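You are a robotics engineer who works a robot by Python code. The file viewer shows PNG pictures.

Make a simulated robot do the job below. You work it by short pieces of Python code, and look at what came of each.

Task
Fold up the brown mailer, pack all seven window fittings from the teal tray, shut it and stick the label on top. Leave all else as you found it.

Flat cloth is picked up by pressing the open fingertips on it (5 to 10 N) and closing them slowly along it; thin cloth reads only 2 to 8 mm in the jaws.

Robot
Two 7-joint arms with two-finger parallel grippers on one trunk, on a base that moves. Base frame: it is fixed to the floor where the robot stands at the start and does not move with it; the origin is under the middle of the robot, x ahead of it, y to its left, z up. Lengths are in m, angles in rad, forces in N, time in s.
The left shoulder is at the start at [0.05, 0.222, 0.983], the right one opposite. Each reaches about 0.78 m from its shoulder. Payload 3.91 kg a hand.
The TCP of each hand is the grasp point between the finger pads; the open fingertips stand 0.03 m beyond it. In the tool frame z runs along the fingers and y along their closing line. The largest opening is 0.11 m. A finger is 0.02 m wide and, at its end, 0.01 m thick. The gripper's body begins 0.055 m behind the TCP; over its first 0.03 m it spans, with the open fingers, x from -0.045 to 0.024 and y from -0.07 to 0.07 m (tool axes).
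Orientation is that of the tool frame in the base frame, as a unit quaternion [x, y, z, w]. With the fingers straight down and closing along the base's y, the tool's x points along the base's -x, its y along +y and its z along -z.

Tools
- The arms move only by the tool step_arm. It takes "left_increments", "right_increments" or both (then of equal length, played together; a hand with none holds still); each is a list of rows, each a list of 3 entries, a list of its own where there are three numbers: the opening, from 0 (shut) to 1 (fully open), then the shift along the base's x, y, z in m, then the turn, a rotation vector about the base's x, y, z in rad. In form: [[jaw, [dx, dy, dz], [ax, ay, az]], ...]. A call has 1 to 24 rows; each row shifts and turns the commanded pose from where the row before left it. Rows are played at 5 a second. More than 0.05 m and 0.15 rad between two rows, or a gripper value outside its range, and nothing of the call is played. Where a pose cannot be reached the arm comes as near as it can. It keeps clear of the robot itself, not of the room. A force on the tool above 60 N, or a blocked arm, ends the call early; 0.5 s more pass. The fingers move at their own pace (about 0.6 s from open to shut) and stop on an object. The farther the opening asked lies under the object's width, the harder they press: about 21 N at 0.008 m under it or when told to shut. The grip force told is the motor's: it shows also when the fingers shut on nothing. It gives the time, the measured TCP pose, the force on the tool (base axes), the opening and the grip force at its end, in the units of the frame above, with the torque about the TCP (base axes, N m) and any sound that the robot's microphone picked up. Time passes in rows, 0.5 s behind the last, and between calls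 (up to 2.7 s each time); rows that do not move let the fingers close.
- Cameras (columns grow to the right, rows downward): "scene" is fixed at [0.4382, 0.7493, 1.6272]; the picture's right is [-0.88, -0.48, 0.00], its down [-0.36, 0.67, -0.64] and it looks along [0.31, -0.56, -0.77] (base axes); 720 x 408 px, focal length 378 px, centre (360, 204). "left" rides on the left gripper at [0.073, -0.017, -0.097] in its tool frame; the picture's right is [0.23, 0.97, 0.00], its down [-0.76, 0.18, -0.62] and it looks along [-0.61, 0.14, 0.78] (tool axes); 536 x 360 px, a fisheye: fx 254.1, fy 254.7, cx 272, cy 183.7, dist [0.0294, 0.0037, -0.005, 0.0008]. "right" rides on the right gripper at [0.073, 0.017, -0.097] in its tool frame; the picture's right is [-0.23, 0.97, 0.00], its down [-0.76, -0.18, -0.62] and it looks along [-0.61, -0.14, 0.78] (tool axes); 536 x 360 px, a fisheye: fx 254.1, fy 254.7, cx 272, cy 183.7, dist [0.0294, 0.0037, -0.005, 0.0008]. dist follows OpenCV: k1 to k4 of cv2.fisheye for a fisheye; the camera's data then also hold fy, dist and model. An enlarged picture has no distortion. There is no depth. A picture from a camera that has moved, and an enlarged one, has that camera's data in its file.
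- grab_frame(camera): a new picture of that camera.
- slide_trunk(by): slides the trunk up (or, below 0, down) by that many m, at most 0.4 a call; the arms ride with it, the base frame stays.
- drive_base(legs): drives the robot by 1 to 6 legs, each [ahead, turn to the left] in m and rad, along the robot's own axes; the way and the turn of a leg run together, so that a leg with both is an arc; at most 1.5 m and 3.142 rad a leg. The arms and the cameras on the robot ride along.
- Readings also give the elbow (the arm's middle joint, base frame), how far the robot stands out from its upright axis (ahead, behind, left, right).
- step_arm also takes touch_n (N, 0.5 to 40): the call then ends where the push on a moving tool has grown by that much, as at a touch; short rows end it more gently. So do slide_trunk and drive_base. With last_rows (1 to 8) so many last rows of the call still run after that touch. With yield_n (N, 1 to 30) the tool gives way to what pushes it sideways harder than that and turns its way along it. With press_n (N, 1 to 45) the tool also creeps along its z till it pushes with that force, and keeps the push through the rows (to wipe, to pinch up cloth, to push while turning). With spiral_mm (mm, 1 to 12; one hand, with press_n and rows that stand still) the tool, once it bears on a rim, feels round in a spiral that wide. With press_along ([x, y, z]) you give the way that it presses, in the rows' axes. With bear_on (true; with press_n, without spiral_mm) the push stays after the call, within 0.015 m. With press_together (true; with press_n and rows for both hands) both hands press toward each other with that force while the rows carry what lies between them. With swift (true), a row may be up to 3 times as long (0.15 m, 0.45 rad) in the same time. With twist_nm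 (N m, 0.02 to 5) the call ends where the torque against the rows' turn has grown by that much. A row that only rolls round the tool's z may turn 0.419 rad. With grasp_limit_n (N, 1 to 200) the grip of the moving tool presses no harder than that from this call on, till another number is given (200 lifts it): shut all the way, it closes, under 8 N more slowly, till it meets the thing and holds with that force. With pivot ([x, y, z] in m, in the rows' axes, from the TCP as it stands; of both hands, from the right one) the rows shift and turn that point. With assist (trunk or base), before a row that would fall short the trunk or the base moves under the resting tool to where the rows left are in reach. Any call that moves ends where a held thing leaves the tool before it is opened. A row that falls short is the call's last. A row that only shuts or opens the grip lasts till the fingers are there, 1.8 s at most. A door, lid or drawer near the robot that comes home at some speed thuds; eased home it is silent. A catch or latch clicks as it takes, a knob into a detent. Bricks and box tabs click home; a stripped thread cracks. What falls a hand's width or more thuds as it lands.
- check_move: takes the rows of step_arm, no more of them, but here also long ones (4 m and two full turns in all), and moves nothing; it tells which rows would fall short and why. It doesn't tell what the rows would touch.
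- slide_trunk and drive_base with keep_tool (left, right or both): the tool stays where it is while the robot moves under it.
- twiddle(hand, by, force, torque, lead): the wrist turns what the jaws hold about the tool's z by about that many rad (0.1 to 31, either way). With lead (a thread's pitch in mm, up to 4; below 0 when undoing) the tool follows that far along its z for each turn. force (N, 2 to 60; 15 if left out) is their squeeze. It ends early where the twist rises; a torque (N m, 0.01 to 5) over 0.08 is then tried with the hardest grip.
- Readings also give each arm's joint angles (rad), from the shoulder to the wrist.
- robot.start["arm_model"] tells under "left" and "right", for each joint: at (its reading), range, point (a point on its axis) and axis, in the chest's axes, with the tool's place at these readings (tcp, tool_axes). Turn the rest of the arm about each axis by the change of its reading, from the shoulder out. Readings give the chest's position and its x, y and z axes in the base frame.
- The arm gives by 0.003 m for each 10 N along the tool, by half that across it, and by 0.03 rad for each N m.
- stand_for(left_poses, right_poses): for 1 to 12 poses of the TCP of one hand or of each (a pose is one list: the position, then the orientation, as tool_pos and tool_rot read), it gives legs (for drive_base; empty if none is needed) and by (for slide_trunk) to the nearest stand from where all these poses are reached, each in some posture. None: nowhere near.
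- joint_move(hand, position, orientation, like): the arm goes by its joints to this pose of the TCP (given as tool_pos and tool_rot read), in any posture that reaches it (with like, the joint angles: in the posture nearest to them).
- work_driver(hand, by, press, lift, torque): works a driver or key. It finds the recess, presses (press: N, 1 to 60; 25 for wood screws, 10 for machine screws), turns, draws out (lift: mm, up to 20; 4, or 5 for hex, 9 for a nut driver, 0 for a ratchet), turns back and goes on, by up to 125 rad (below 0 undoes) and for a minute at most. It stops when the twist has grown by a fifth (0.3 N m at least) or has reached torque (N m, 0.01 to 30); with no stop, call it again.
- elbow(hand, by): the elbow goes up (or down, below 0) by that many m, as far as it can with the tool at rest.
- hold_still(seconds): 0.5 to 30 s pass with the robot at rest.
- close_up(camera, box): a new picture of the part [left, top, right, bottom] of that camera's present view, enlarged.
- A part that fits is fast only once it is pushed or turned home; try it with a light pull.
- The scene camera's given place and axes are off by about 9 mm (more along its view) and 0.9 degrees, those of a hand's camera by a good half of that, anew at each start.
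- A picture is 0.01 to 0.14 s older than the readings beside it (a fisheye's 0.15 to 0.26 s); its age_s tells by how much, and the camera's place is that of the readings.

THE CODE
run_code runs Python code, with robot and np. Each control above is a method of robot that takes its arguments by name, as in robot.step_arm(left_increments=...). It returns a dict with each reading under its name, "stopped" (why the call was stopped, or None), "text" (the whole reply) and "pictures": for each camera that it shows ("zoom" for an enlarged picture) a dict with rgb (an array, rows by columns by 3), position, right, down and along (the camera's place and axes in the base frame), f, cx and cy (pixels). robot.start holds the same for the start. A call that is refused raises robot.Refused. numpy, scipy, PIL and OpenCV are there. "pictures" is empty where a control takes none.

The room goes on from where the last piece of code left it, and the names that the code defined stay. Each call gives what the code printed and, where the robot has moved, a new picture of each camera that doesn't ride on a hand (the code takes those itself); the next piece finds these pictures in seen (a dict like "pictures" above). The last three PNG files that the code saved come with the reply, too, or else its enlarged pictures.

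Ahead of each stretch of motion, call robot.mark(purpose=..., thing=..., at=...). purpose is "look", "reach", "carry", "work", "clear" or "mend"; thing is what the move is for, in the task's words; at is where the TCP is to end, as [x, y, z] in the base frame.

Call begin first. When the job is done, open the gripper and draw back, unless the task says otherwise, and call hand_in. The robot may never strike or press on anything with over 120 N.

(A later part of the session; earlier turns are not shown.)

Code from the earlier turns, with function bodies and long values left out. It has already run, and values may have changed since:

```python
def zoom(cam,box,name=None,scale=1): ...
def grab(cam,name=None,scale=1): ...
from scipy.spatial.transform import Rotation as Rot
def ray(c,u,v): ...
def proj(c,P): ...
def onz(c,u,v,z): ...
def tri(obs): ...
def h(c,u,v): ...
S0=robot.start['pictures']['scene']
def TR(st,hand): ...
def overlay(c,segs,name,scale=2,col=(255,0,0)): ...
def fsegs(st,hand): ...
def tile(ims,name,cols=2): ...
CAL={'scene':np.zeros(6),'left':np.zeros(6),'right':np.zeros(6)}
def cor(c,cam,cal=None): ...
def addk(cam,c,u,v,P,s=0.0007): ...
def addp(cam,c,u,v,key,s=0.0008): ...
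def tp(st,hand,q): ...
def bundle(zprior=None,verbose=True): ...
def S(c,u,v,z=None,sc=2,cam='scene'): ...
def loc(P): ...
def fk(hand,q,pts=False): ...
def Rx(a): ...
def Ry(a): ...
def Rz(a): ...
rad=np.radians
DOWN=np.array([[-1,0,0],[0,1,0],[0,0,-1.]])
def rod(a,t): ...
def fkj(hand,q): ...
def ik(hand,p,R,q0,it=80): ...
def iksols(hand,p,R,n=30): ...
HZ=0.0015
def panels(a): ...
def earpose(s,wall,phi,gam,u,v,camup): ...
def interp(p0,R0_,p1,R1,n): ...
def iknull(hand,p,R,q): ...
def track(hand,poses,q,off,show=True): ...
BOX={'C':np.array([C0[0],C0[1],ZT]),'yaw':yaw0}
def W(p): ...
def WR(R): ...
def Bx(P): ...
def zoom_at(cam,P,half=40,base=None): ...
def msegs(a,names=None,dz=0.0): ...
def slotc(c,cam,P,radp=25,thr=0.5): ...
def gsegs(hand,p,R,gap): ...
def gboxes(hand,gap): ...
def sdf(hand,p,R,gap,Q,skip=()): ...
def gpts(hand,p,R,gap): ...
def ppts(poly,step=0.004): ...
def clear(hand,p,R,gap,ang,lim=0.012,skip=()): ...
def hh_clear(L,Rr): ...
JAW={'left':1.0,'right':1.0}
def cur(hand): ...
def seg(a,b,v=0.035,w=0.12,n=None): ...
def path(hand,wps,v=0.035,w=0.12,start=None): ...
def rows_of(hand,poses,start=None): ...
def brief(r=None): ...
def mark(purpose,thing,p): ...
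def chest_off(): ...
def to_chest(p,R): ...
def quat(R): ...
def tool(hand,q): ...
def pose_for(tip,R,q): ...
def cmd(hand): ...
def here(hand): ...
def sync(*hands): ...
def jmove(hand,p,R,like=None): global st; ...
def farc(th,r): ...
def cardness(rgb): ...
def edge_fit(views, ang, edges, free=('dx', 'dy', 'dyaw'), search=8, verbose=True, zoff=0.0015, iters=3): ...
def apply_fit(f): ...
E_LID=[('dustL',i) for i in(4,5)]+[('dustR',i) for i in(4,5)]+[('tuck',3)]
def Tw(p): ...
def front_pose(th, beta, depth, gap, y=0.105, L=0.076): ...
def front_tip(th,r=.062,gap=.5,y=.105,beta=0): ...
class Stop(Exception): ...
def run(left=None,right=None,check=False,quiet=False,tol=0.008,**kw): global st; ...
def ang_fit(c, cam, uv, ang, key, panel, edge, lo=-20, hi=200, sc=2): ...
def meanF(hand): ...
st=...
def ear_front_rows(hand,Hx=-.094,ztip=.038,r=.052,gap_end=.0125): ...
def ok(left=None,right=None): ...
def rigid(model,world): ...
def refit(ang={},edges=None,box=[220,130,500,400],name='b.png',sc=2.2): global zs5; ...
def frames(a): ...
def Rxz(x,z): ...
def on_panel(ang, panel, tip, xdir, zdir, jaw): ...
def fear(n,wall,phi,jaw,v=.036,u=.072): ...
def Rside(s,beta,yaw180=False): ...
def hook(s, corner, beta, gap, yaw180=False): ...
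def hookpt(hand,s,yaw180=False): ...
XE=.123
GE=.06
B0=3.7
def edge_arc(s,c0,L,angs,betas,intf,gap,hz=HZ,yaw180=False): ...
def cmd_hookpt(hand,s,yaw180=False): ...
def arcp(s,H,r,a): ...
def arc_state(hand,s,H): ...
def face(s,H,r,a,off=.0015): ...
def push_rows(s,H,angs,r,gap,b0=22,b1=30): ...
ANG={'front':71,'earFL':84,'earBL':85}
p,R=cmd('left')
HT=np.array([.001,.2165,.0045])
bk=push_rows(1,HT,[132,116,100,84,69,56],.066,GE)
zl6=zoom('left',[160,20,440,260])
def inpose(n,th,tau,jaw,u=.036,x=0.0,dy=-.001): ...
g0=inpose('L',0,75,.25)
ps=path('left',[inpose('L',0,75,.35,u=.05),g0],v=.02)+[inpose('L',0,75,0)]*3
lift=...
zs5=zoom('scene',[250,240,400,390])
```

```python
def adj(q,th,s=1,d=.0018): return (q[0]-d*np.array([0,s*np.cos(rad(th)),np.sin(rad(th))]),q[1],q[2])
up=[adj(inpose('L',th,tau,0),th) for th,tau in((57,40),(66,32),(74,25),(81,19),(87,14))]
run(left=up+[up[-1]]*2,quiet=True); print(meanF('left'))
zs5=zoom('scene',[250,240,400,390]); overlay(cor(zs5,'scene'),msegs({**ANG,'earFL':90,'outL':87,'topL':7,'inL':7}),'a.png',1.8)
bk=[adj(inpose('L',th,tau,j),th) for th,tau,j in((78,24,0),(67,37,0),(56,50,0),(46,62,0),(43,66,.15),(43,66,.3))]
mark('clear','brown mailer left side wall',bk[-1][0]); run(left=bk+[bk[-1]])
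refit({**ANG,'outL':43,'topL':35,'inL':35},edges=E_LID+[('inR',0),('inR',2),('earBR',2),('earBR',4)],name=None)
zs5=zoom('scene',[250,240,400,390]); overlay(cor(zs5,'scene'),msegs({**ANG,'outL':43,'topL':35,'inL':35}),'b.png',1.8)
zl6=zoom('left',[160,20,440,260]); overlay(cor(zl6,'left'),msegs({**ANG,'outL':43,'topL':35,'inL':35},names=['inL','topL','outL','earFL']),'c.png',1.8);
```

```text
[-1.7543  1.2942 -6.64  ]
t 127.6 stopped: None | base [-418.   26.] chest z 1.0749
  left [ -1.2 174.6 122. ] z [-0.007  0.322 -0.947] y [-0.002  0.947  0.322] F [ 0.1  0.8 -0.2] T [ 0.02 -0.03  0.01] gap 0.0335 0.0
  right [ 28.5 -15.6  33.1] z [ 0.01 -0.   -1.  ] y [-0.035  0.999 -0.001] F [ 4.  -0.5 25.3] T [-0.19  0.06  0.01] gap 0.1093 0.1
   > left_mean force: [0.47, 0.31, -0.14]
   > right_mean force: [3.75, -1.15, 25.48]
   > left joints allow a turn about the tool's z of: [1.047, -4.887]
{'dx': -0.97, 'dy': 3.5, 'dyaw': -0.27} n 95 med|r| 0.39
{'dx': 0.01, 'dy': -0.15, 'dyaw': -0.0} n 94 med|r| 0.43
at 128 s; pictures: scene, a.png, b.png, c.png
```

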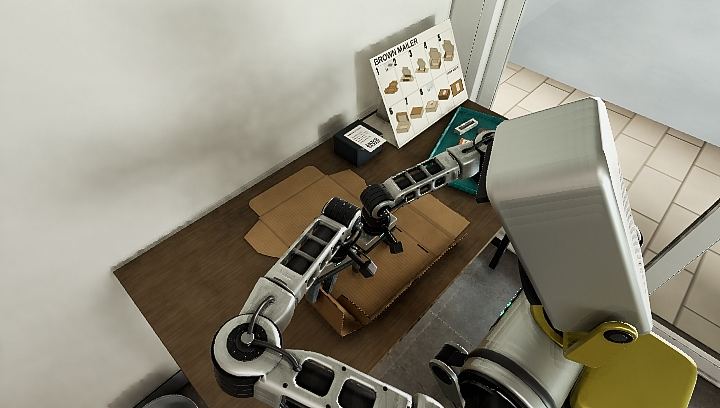

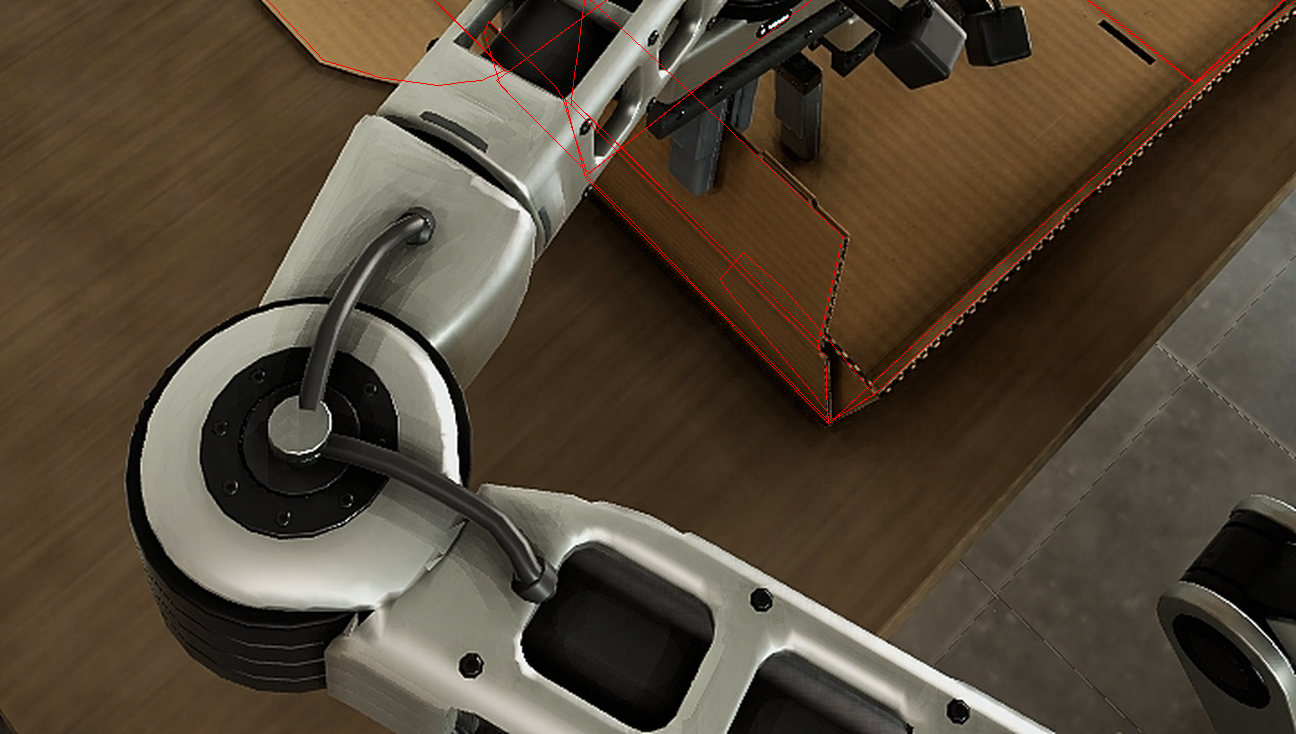

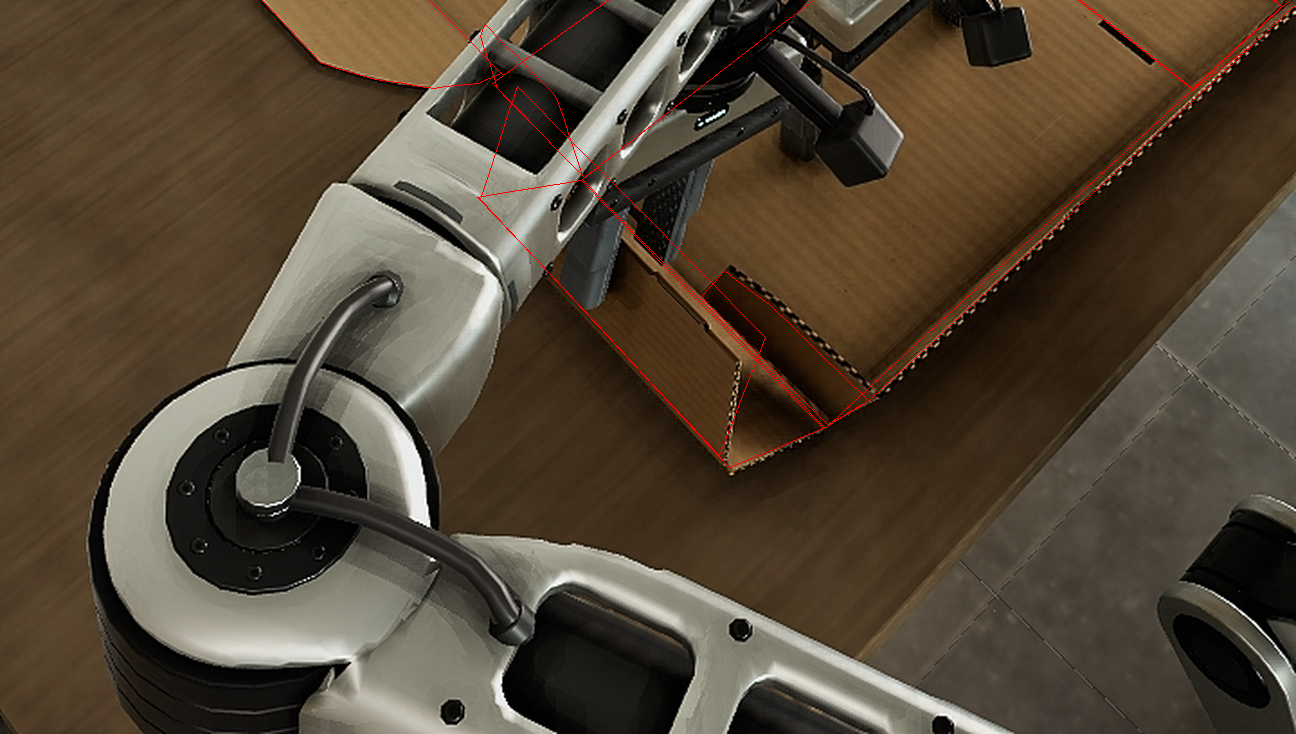

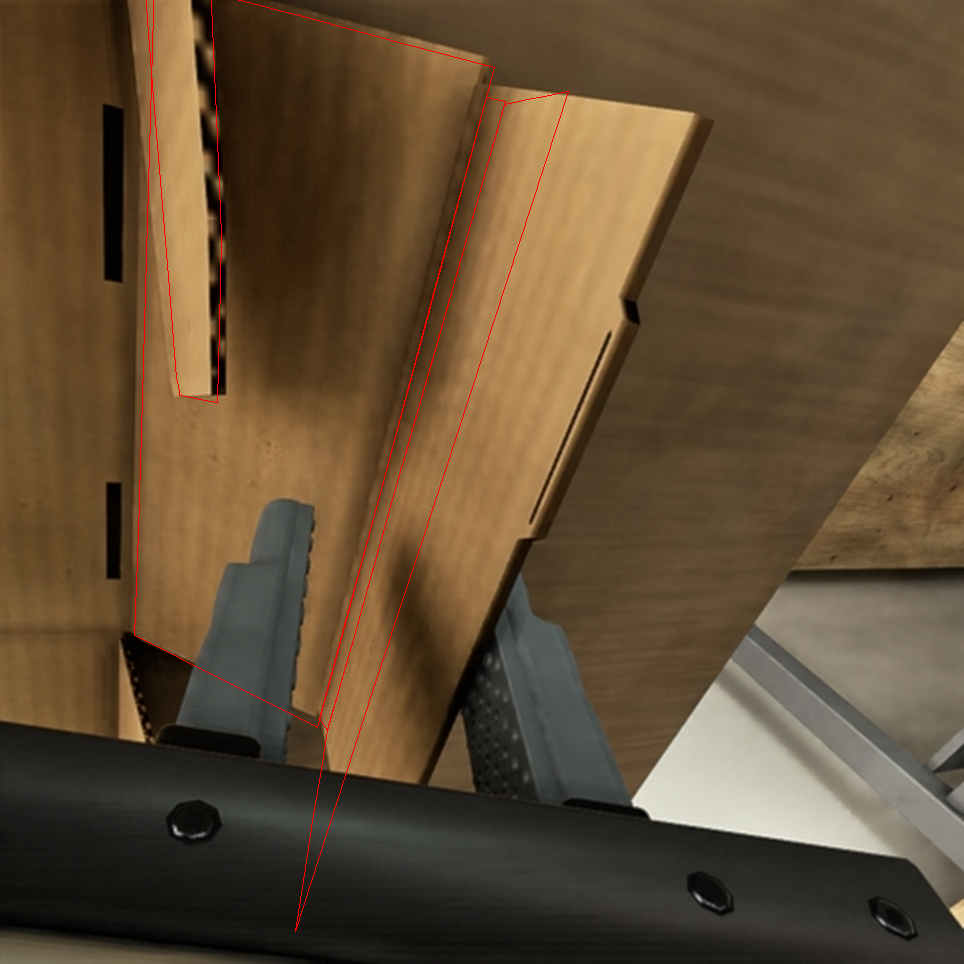

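```python
sync('right')
ANG.update(outL=41,topL=24,inL=24)
pL,RL=cmd('left'); pR,RR=cmd('right')
Lp=path('left',[(pL+RL@np.array([0,.004,-.025]),RL,.45,dict(n=2)),(pL+RL@np.array([0,.004,-.058]),RL,.55,dict(n=2))])
Rp=path('right',[(pR+[0,0,.015],RR,1,dict(n=2)),(pR+[0,-.015,.06],RR,.9,dict(n=2))])
mark('clear','brown mailer (swap the holding hand)',Rp[-1][0])
run(left=Lp,right=Rp,tol=.015); print(np.round((cur('right')[0]-cmd('right')[0])*1000,1))
zs5=zoom('scene',[250,240,400,390]); overlay(cor(zs5,'scene'),msegs(ANG),'b.png',1.8);
```

```text
t 128.9 stopped: None | base [-418.   21.] chest z 1.0724
  left [ -0.1 156.7 178.3] z [-0.007  0.316 -0.949] y [-0.007  0.949  0.316] F [-0.8  0.4  0.2] T [0.03 0.01 0.  ] gap 0.0603 0.0
  right [ 26.  -33.8  79.8] z [-0.006 -0.001 -1.   ] y [-0.038  0.999 -0.001] F [-0.1  0.2 -0.2] T [-0.03 -0.03 -0.02] gap 0.0992 0.2
   > left joints allow a turn about the tool's z of: [1.047, -5.236]
   > right joints allow a turn about the tool's z of: [4.887, -1.047]
[ -3.6  -0.  -13.3]
at 129 s; pictures: scene, b.png
```

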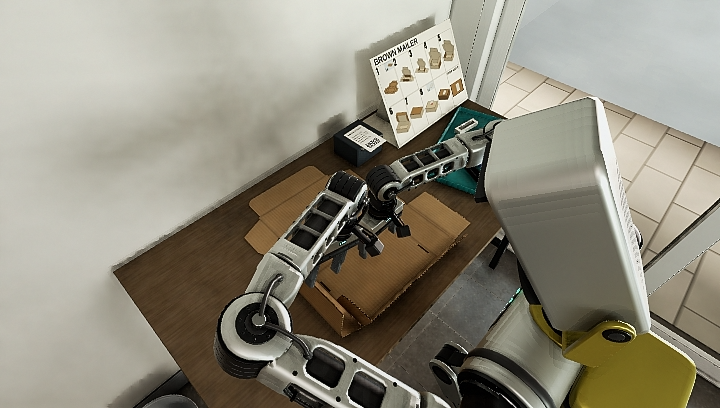

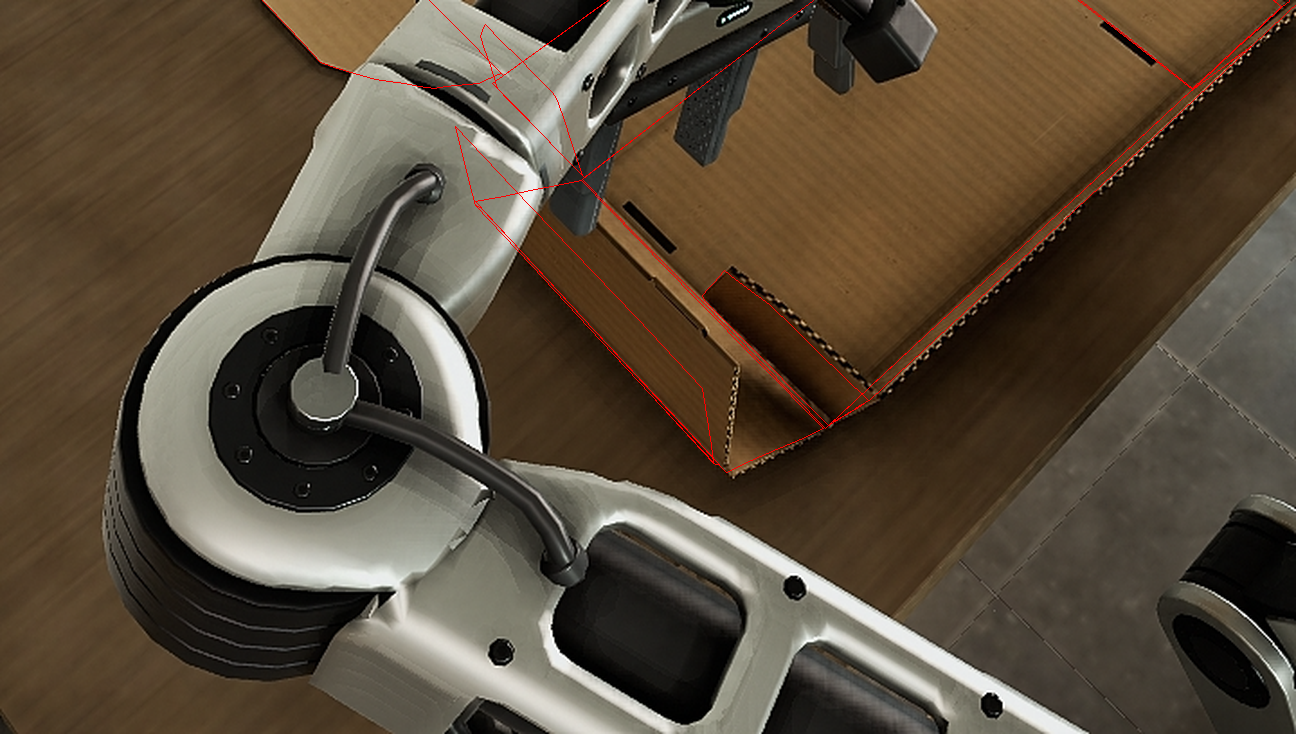

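```python
sync('right'); ANG.update(outL=40,topL=32,inL=32)
def resample(hand,ps,n,lead=0):
    # stretch a path to n rows, evenly by index; 'lead' rows of waiting first
    P=[here(hand)]+list(ps); m=len(P)-1; out=[P[0]]*lead
    for k in range(1,n-lead+1):
        t=k*m/(n-lead); i=min(int(t),m-1); f=t-i; a,b=P[i],P[i+1]; w=Rot.from_matrix(b[1]@a[1].T).as_rotvec()
        out.append((a[0]+(b[0]-a[0])*f,Rot.from_rotvec(w*f).as_matrix()@a[1],a[2]+(b[2]-a[2])*f))
    return out
def audit(L=None,R=None,ang=None,lim=.012,skip=()):
    n=max(len(L or []),len(R or [])); ang=ANG if ang is None else ang; worst=(999,'')
    for i in range(n):
        l=L[min(i,len(L)-1)] if L else cur('left')+(st['left_finger_gap']/.11,); r=R[min(i,len(R)-1)] if R else cur('right')+(st['right_finger_gap']/.11,)
        a=ang[i] if isinstance(ang,list) else ang
        s=hh_clear((l[0],l[1],l[2]*.11),(r[0],r[1],r[2]*.11)); d=float(s.split('mm')[0])
        if d<worst[0]: worst=(d,f'{s} row {i}')
        cl_=clear('left',l[0],l[1],l[2]*.11,a,lim,skip) if L else []; cr_=clear('right',r[0],r[1],r[2]*.11,a,lim,skip) if R else []
        if cl_ or cr_: print(' row',i,'L',cl_,'R',cr_)
    print(' hands:',worst[1])
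preR=fear('R',71,-3,.45,v=.09)
Rp=path('right',[([0,-.10,.125],Rz(-.45)@DOWN,.7),preR],w=.13)
Lp=path('left',[([.012,.085,.175],DOWN,.8),([.018,.045,.13],DOWN,1),([.018,.045,.043],DOWN,1)],v=.03)
n=max(len(Rp),len(Lp)+2); Rp=resample('right',Rp,n); Lp=resample('left',Lp,n,2)
audit(Lp,Rp); ok(Lp,Rp)
mark('reach','brown mailer floor and right front ear',Lp[-1][0]); run(left=Lp,right=Rp,quiet=True)
mark('work','brown mailer floor (hold down)',[.018,.045,.033])
p,R=cmd('left'); run(left=path('left',[(p+[0,0,-.014],R,1)],v=0.004),touch_n=3,quiet=True)
p,R=cmd('left'); run(left=[(p,R,1)]*4,press_n=30,bear_on=True)
E_R=[('dustL',4),('dustL',5),('dustR',4),('dustR',5),('tuck',3),('inR',0),('inR',2),('earBR',2),('earBR',4)]
refit(ANG,edges=E_R)
zr6=zoom('right',[140,60,420,260]); overlay(cor(zr6,'right'),msegs({**ANG,'earFR':-3},names=['front','floor','earFR','outR']),'a.png',1.8);
```

```text
row 9 L [] R ['earFR:tip:10']
 row 10 L [] R ['earFR:tip:10']
 row 13 L ['floor:tip:10'] R []
 hands: 72mm Lwr-Rwr row 0
Traceback (most recent call last):
  File "code64", line 24, in <module>
    audit(Lp,Rp); ok(Lp,Rp)
                  ~~^^^^^^^
  File "code45", line 13, in ok
    if 'every row is in reach' not in t: raise Stop(t)
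                                         ^^^^^^^^^^^^^
Stop: right hand would fall short: row 12, 13, 14 (row 12: joint 4 at its end (1 is at the shoulder); short by 0.013 m and 0.087 rad; the last pose is in reach with the trunk moved by -0.15 m; with assist the robot looks for a place from which the rows are in reach)
at 129 s; pictures: scene
```

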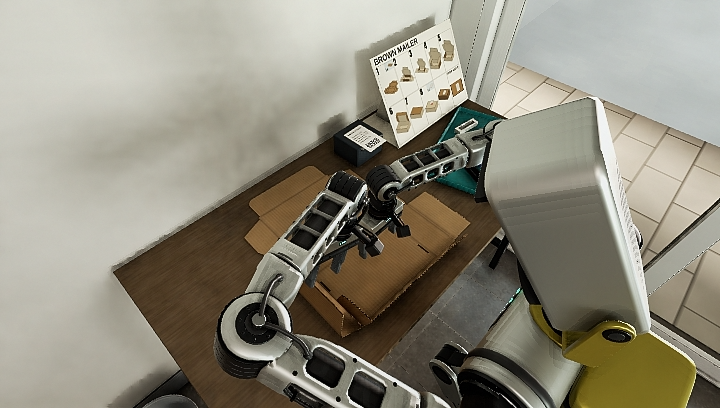

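```python
gR=fear('R',79,-3,.05)
preR=(np.array([-.119,-.2075,.122]),Ry(-rad(3))@Rz(-np.pi/2)@DOWN,.45)
Rp=path('right',[([0,-.10,.125],Rz(-.45)@DOWN,.7),preR],w=.13)
Lp=path('left',[([.012,.085,.175],DOWN,.8),([.018,.045,.13],DOWN,1),([.018,.045,.043],DOWN,1)],v=.03)
n=max(len(Rp),len(Lp)+2); Rp=resample('right',Rp,n); Lp=resample('left',Lp,n,2)
audit(Lp,Rp); ok(Lp,Rp+path('right',[gR],start=preR))
mark('reach','brown mailer floor and right front ear',Lp[-1][0]); run(left=Lp,right=Rp,quiet=True)
mark('work','brown mailer floor (hold down)',[.018,.045,.033])
p,R=cmd('left'); run(left=path('left',[(p+[0,0,-.014],R,1)],v=0.004),touch_n=3,quiet=True)
p,R=cmd('left'); run(left=[(p,R,1)]*4,press_n=30,bear_on=True)
E_R=[('dustL',4),('dustL',5),('dustR',4),('dustR',5),('tuck',3),('inR',0),('inR',2),('earBR',2),('earBR',4)]
refit(ANG,edges=E_R)
zr6=zoom('right',[140,60,420,260]); overlay(cor(zr6,'right'),msegs({**ANG,'earFR':-3},names=['front','floor','earFR','outR']),'a.png',1.8);
```

```text
row 12 L ['floor:tip:10'] R []
 hands: 67mm Lcam-Rcam row 8
   > stopped in row 4 (left hand): the force on the tool changed by as much as was asked; the commanded pose now lies on the row's line, as far along as the tool got
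t 134.8 stopped: None | base [-418.   21.] chest z 1.0809
  left [16.3 46.  33.6] z [-0.006 -0.001 -1.   ] y [-0.004  1.    -0.001] F [-5.7  5.1 32.1] T [0.25 0.1  0.03] gap 0.1089 0.5
  right [-118.9 -210.   122. ] z [ 0.055 -0.003 -0.998] y [0.998 0.    0.055] F [-0.2  0.2  0.5] T [-0.   -0.02  0.01] gap 0.049 0.0
   > left_mean force: [-2.44, 3.99, 20.32]
   > right_mean force: [-0.33, -0.37, -0.16]
   > left joints allow a turn about the tool's z of: [1.047, -4.887]
{'dx': -0.75, 'dy': -1.3, 'dyaw': 0.05} n 119 med|r| 0.49
{'dx': -0.0, 'dy': -0.0, 'dyaw': 0.01} n 119 med|r| 0.46
at 135 s; pictures: scene, b.png, a.png
```

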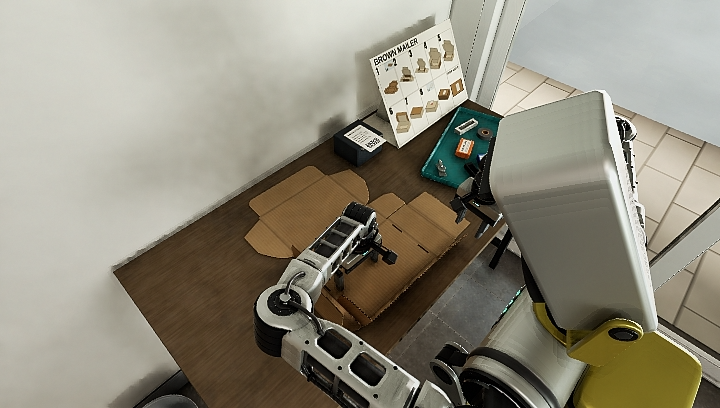

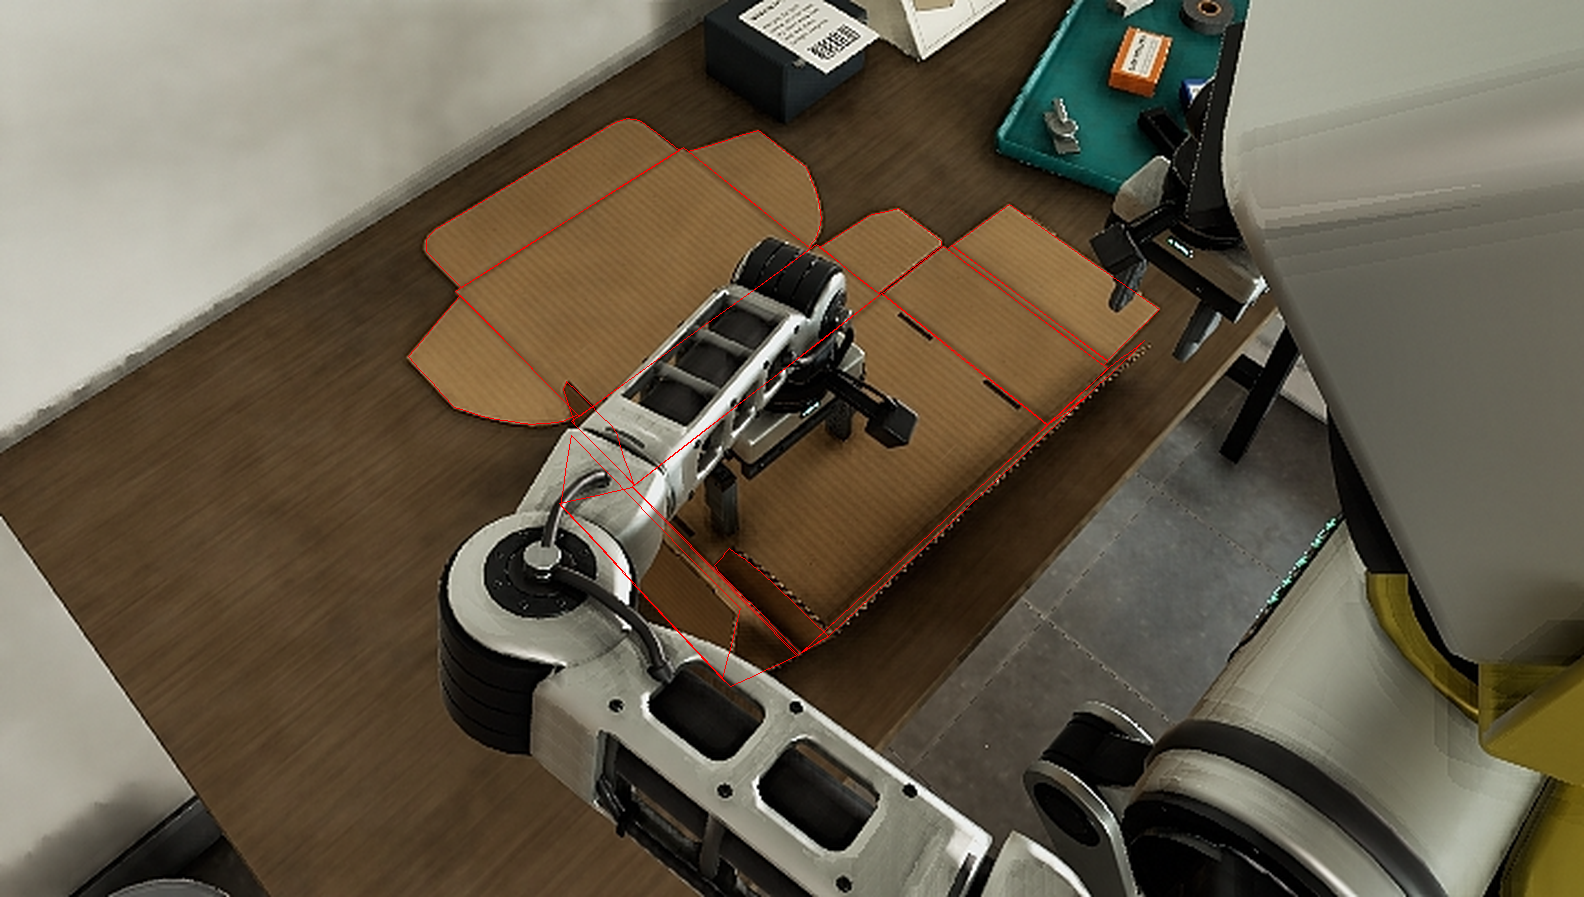

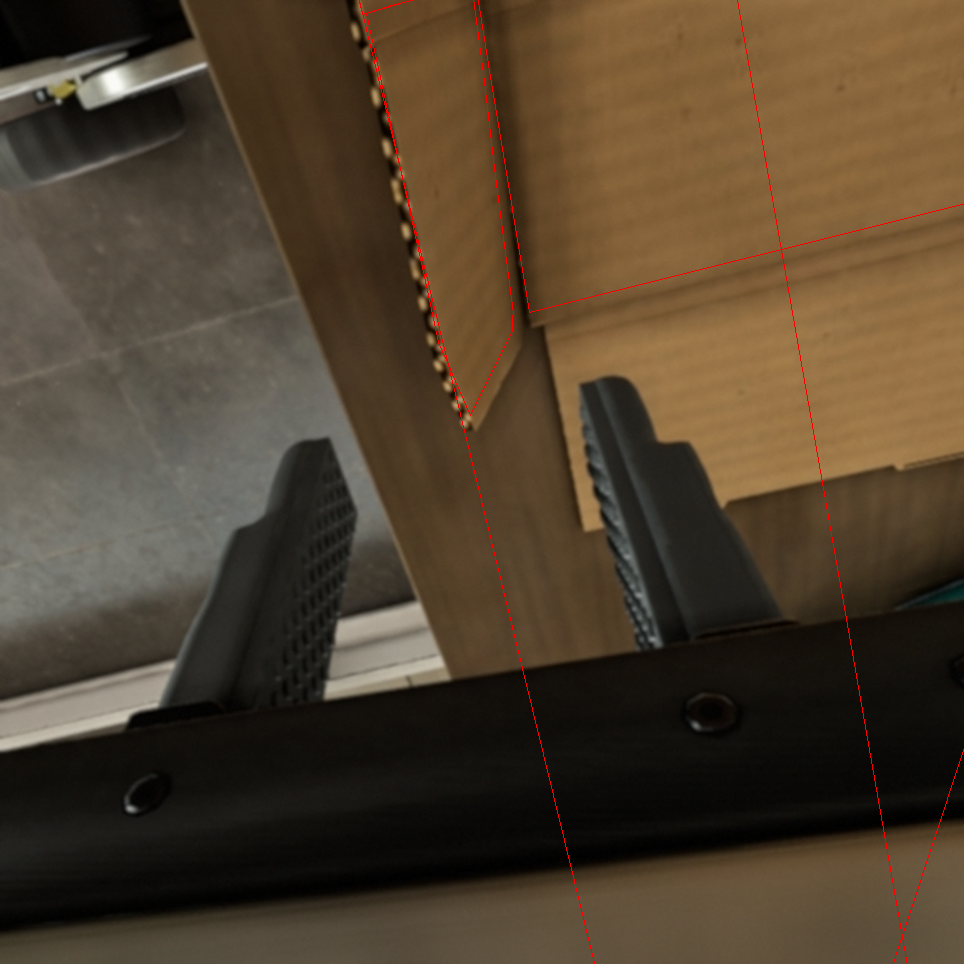

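```python
def sh(q,d): return (q[0]+np.array(d,float),q[1],q[2])
DR=[0,-.0015,0]
def fR(w,a,j): return sh(fear('R',w,a,j),DR)
mid=(np.array([-.113,-.209,.078]),Ry(-rad(8))@Rz(-np.pi/2)@DOWN,.25)
dn=path('right',[mid,fR(78,-3,.05)],v=.025)
t1=[fR(w,a,.045) for w,a in((78,0),(77,7),(76,15),(75,23),(74,31),(73,39))]
t2=[fR(73,a,.04) for a in list(np.arange(47,160,8))+[161]]
t3=[fR(73,a,j) for a,j in zip(np.arange(153,80,-8),(.04,.04,.06,.1,.15,.2,.3,.4,.5,.55))]
audit(None,t2[-6:],skip=('earFR',),lim=.003); ok(right=dn+t1); 
mark('reach','brown mailer right front ear',dn[-1][0]); run(right=dn,quiet=True)
mark('work','brown mailer right front ear',t2[-1][0]); run(right=t1+[t1[-1]],quiet=True); F=meanF('right') if 'right_mean force' in st else Rz(-BOX['yaw'])@np.array(st['right_ft_force']); print(F)
if np.linalg.norm(F)<4:
    ok(right=t2); run(right=t2+[t2[-1]]*2); zoom('right',[140,60,420,260],'a.png',1.5)
    mark('clear','brown mailer right front ear',t3[-1][0]); run(right=t3,quiet=True)
ANG['earFR']=83
refit(ANG,edges=E_R)
```

```text
hands: 35mm Lcam-Rblk row 3
[-1.0942 -0.8619  0.1   ]
t 142.6 stopped: None | base [-417.   22.] chest z 1.0798
  left [18.9 44.8 32.3] z [-0.004 -0.001 -1.   ] y [-0.007  1.    -0.001] F [-4.1  3.2 29.9] T [0.27 0.04 0.12] gap 0.1089 0.4
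  right [-86.6 -70.9  71.8] z [ 0.302  0.004 -0.953] y [-0.902  0.325 -0.284] F [ 0.5 -0.2  0. ] T [-0.06  0.01  0.  ] gap 0.0051 0.6
   > left_mean force: [-3.42, 5.66, 30.02]
   > right_mean force: [0.6, -0.09, -0.49]
   > right joints allow a turn about the tool's z of: [5.934, -0.524]
{'dx': 0.77, 'dy': -0.64, 'dyaw': 0.27} n 115 med|r| 0.43
{'dx': 0.0, 'dy': -0.15, 'dyaw': 0.01} n 113 med|r| 0.42
at 145 s; pictures: scene, a.png, b.png
```

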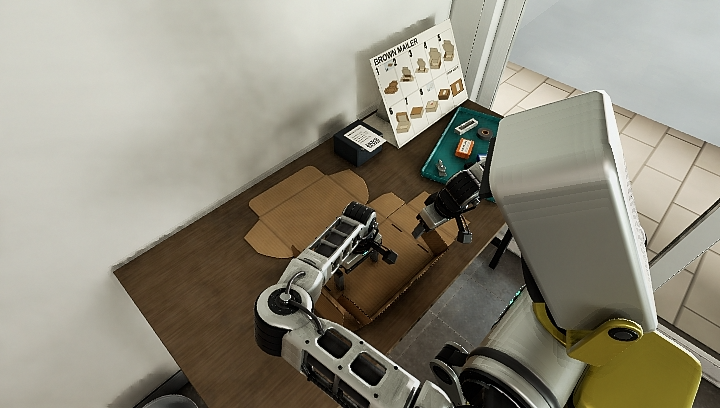

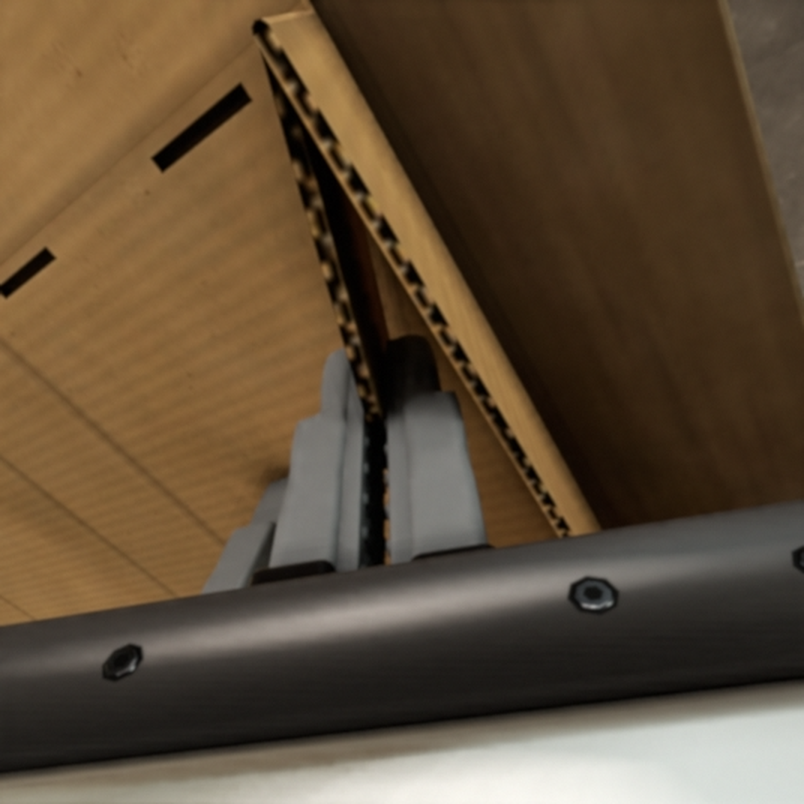

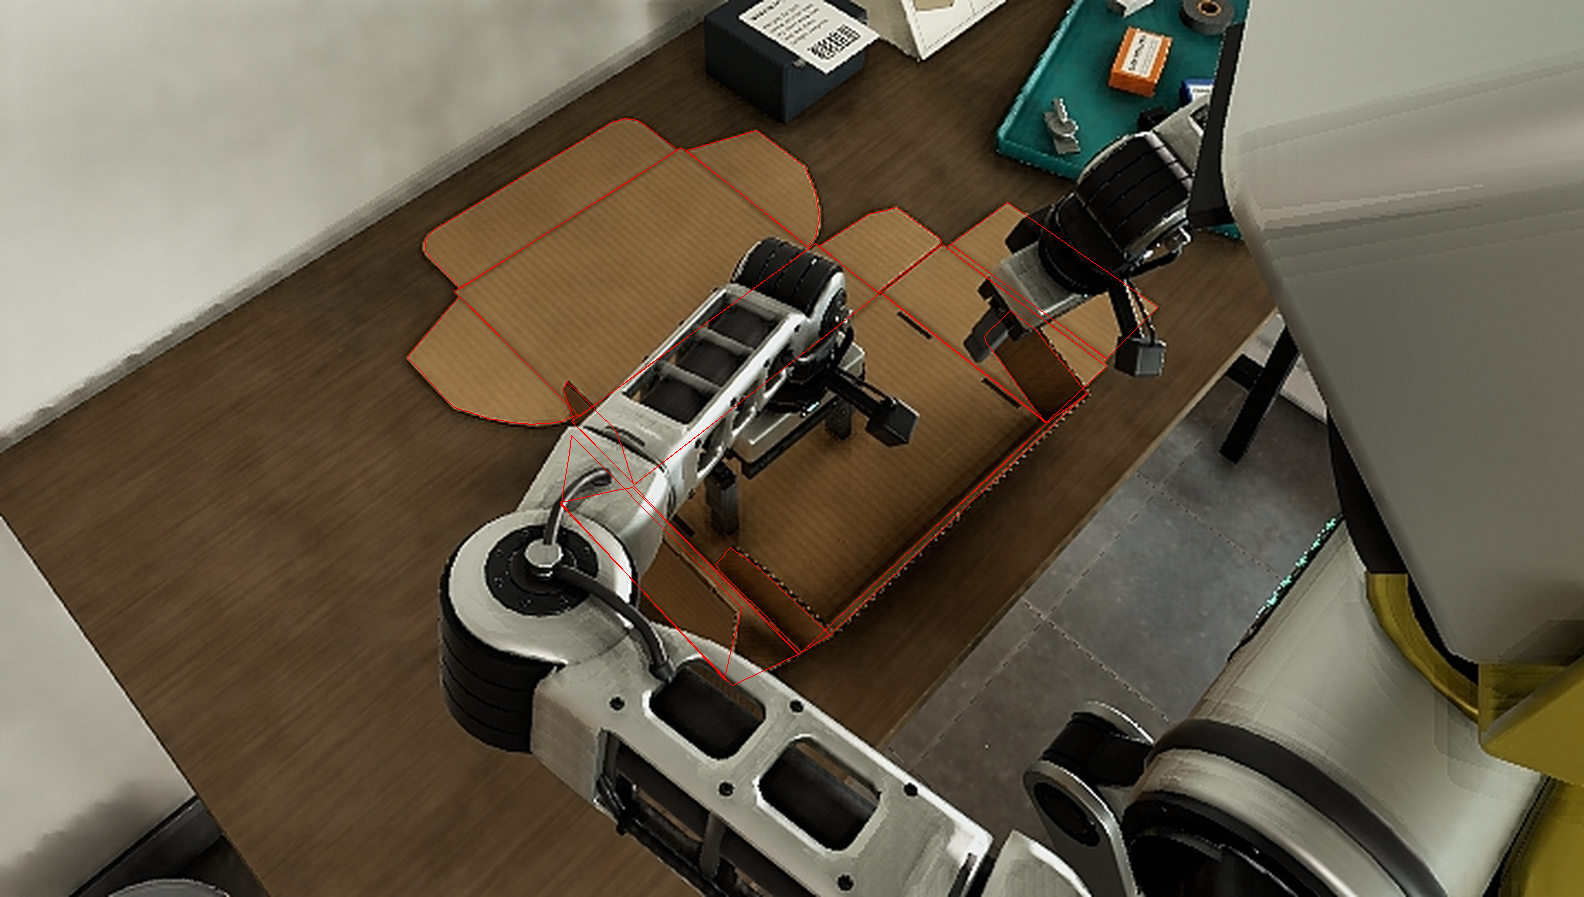

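```python
p,R=cmd('right')
ps=path('right',[(p+R@np.array([0,0,-.045]),R,.55),([.03,-.19,.14],Rz(-np.pi/2)@DOWN,.55),hook(-1,[XE,-.227,.03],B0,GE,True),hook(-1,[XE,-.227,.006],B0,GE,True)+(dict(v=.012),)],w=.145)
audit(None,ps); ok(right=ps); print(len(ps))
mark('reach','brown mailer right back ear',ps[-1][0]); run(right=ps,quiet=True)
p,R=cmd('right'); run(right=path('right',[(p+[0,0,-.010],R,JAW['right'])],v=0.0025),touch_n=2.2,quiet=True); print(hookpt('right',-1,True))
zr6=zoom('right',[240,60,440,240]); overlay(cor(zr6,'right'),msegs({},names=['earBR','back','outR'],dz=.0015),'a.png',1.5)
mark('work','brown mailer right back ear',hook(-1,[XE,-.058,.02],30,GE,True)[0])
p,R=cmd('right'); run(right=path('right',[(p+[0,.013,0.0001],R,JAW['right'])],v=0.002),touch_n=3.5)
c0=hookpt('right',-1,True); print(c0)
```

```text
row 24 L [] R ['earBR:tip:7', 'table:tip:5']
 hands: 76mm Lwr-Rcam row 8
25
   > stopped in row 4 (right hand): the force on the tool changed by as much as was asked; the commanded pose now lies on the row's line, as far along as the tool got
[ 0.1253 -0.2285  0.0006]
t 154.2 stopped: stopped in row 7 (right hand): the force on the tool changed by as much as was asked; the commanded pose now lies on the row's line, as far along as the tool got | base [-417.   25.] chest z 1.0828
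  left [18.5 45.3 32.3] z [-0.002  0.002 -1.   ] y [-0.     1.     0.002] F [-4.4  3.2 30. ] T [0.22 0.06 0.13] gap 0.1089 0.7
  right [ 126.8 -192.9   32.1] z [ 0.002  0.057 -0.998] y [-0.002 -0.998 -0.057] F [ 0.  -1.8 -0.6] T [-0.06  0.01  0.01] gap 0.0609 0.6
   > right joints allow a turn about the tool's z of: [2.443, -3.491]
   > stopped in row 7 (right hand): the force on the tool changed by as much as was asked; the commanded pose now lies on the row's line, as far along as the tool got
[ 0.1268 -0.2216  0.0004]
at 154 s; pictures: scene, a.png
```

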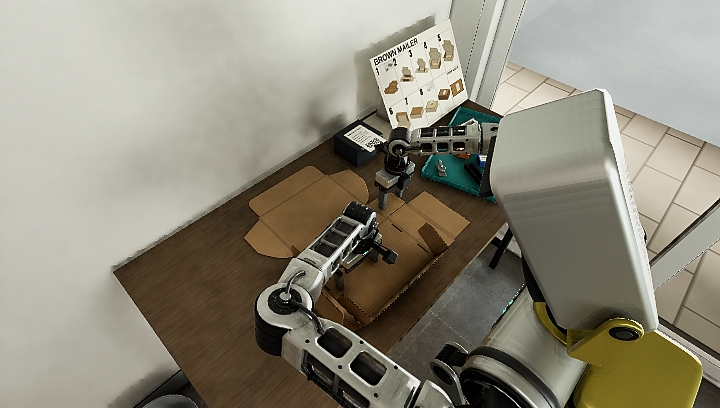

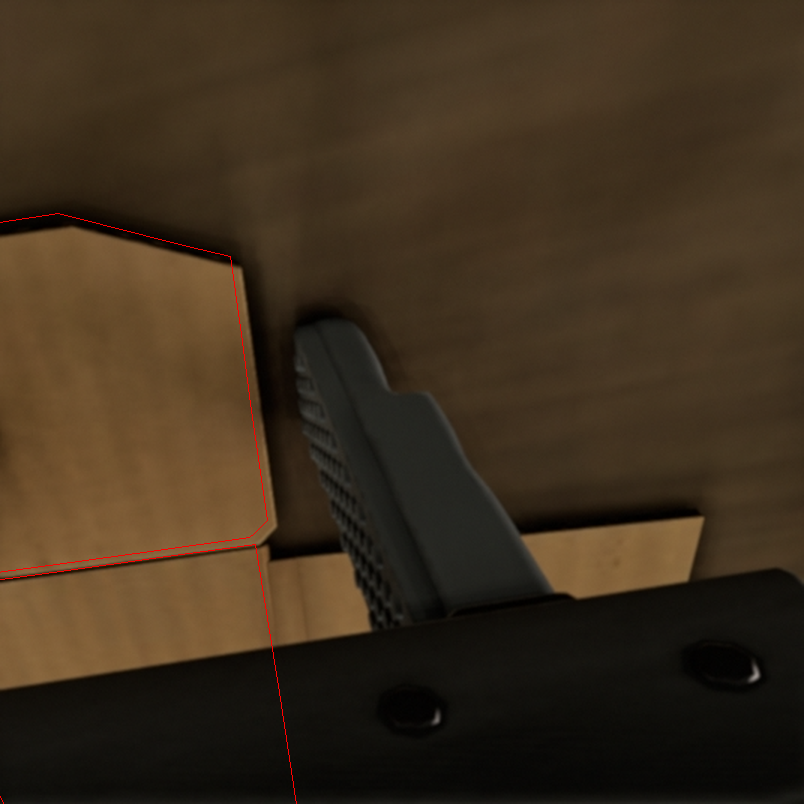

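```python
Ms=np.array([S0['right'],S0['down'],S0['along']]).T
dW=Rz(BOX['yaw'])@np.array([-.0018,-.002,0]); CAL['scene']=CAL['scene']+np.r_[Ms.T@dW,0,0,0]; BOX['C']=BOX['C']+dW
def arc_state(hand,s,H,y180=False):
    c=hookpt(hand,s,y180)-H; a=np.arctan2(c[2],s*c[1]); F=meanF(hand); er=np.array([0,s*np.cos(a),np.sin(a)]); et=np.array([0,-s*np.sin(a),np.cos(a)])
    print('angle %.1f r %.1f radial %.1f tangential %.1f'%(np.degrees(a),np.hypot(c[1],c[2])*1000,F@er,-F@et)); return F@er
cc=cmd_hookpt('right',-1,True); HE=np.array([cc[0],cc[1]+.086,HZ]); rc=.0808
hk=lambda c,b: hook(-1,c,b,GE,True)
ps=[hk(cc+[0,d,0],B0) for d in(.003,.0052,.0052)]+[hk(arcp(-1,HE,rc,a),b) for a,b in((1,B0),(3,B0),(6,B0),(10,B0),(15,5),(20,6),(26,8))]
run(right=ps+[ps[-1]]*2,quiet=True); fr=arc_state('right',-1,HE,True)
if fr>3:
    ps=[hk(arcp(-1,HE,rc,a),b) for a,b in((32,10),(39,13),(46,16),(53,19))]
    run(right=ps+[ps[-1]]*2,quiet=True); fr=arc_state('right',-1,HE,True)
zoom('right',[200,60,440,260],'a.png',1.5);
```

```text
angle 26.2 r 86.4 radial 9.0 tangential 0.6
angle 54.4 r 86.1 radial 6.8 tangential 0.6
at 158 s; pictures: scene, a.png
```

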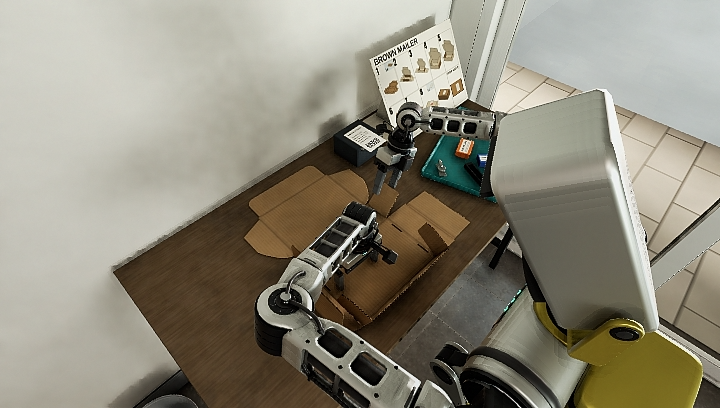

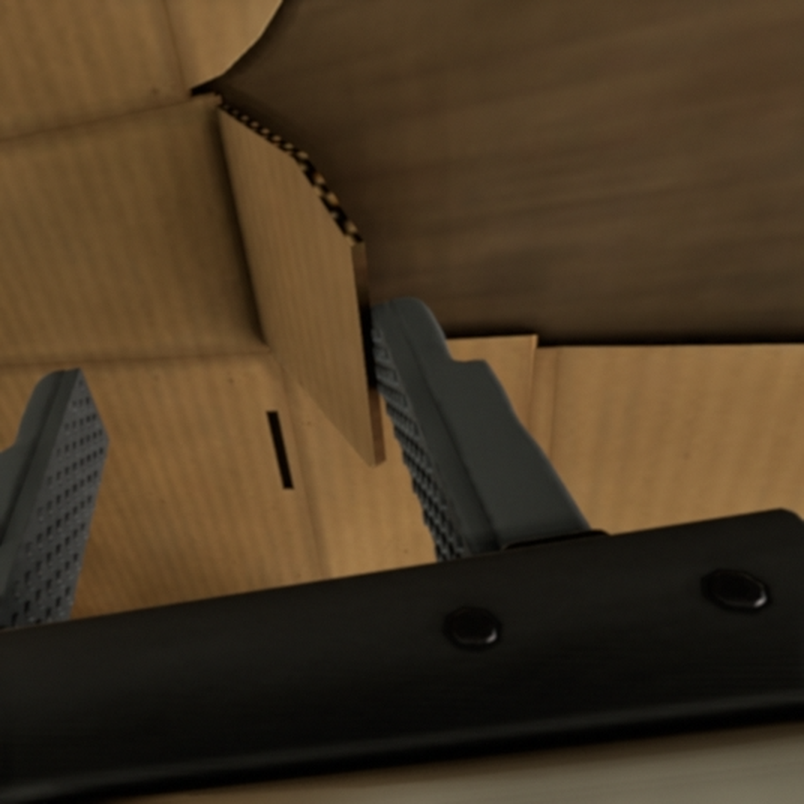

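```python
def push_rows(s,H,angs,r,gap,b0=22,b1=30,y180=False,r0=None):
    out=[]
    for a in angs:
        b=np.interp(a,[60,110],[b0,b1]); rr=np.interp(a,[55,75],[r+.004,r]) if r0 is None else np.interp(a,[120,160],[r0,r])
        c=face(s,H,rr,a); lift=max(0,.010*np.sin(rad(a+b-180)))
        out.append(hook(s,c+Rx(s*rad(a))@np.array([0,0,-lift]),b,gap,y180))
    return out
ps=push_rows(-1,HE,[62,72,83,95,107,120,133,146,158,168],.076,GE,y180=True,r0=.0808)
audit(None,ps,skip=('earBR',)); ok(right=ps)
run(right=ps+[ps[-1]]*2,quiet=True); arc_state('right',-1,HE,True); zoom('right',[200,60,440,260],'a.png',1.5)
bk=push_rows(-1,HE,[155,138,120,102,86,74],.073,GE,y180=True)
mark('clear','brown mailer right back ear',bk[-1][0]); run(right=bk+[bk[-1]],quiet=True)
ANG['earBR']=85; E_R2=E_R[:7]
refit(ANG,edges=E_R2); brief()
zr6=zoom('right',[160,40,440,260]); overlay(cor(zr6,'right'),msegs(ANG,names=['earBR','back','outR']),'c.png',1.5);
```

```text
hands: 63mm Lblk-Rfing row 8
angle 164.8 r 77.3 radial -0.3 tangential 0.6
{'dx': 0.01, 'dy': 1.21, 'dyaw': -0.04} n 102 med|r| 0.47
{'dx': -0.01, 'dy': -0.02, 'dyaw': -0.01} n 102 med|r| 0.49
t 162.3 stopped: None | base [-416.   26.] chest z 1.0844
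  left [20.2 46.2 32.3] z [-0.004 -0.001 -1.   ] y [ 0.001  1.    -0.001] F [-4.7  3.1 29.6] T [0.27 0.09 0.13] gap 0.1089 0.4
  right [ 127.9 -140.   113.2] z [-0.002  0.42  -0.907] y [-0.    -0.907 -0.42 ] F [0.3 0.2 0.3] T [ 0.    0.   -0.01] gap 0.0595 0.2
   > right joints allow a turn about the tool's z of: [2.443, -3.491]
at 162 s; pictures: scene, a.png, b.png, c.png
```

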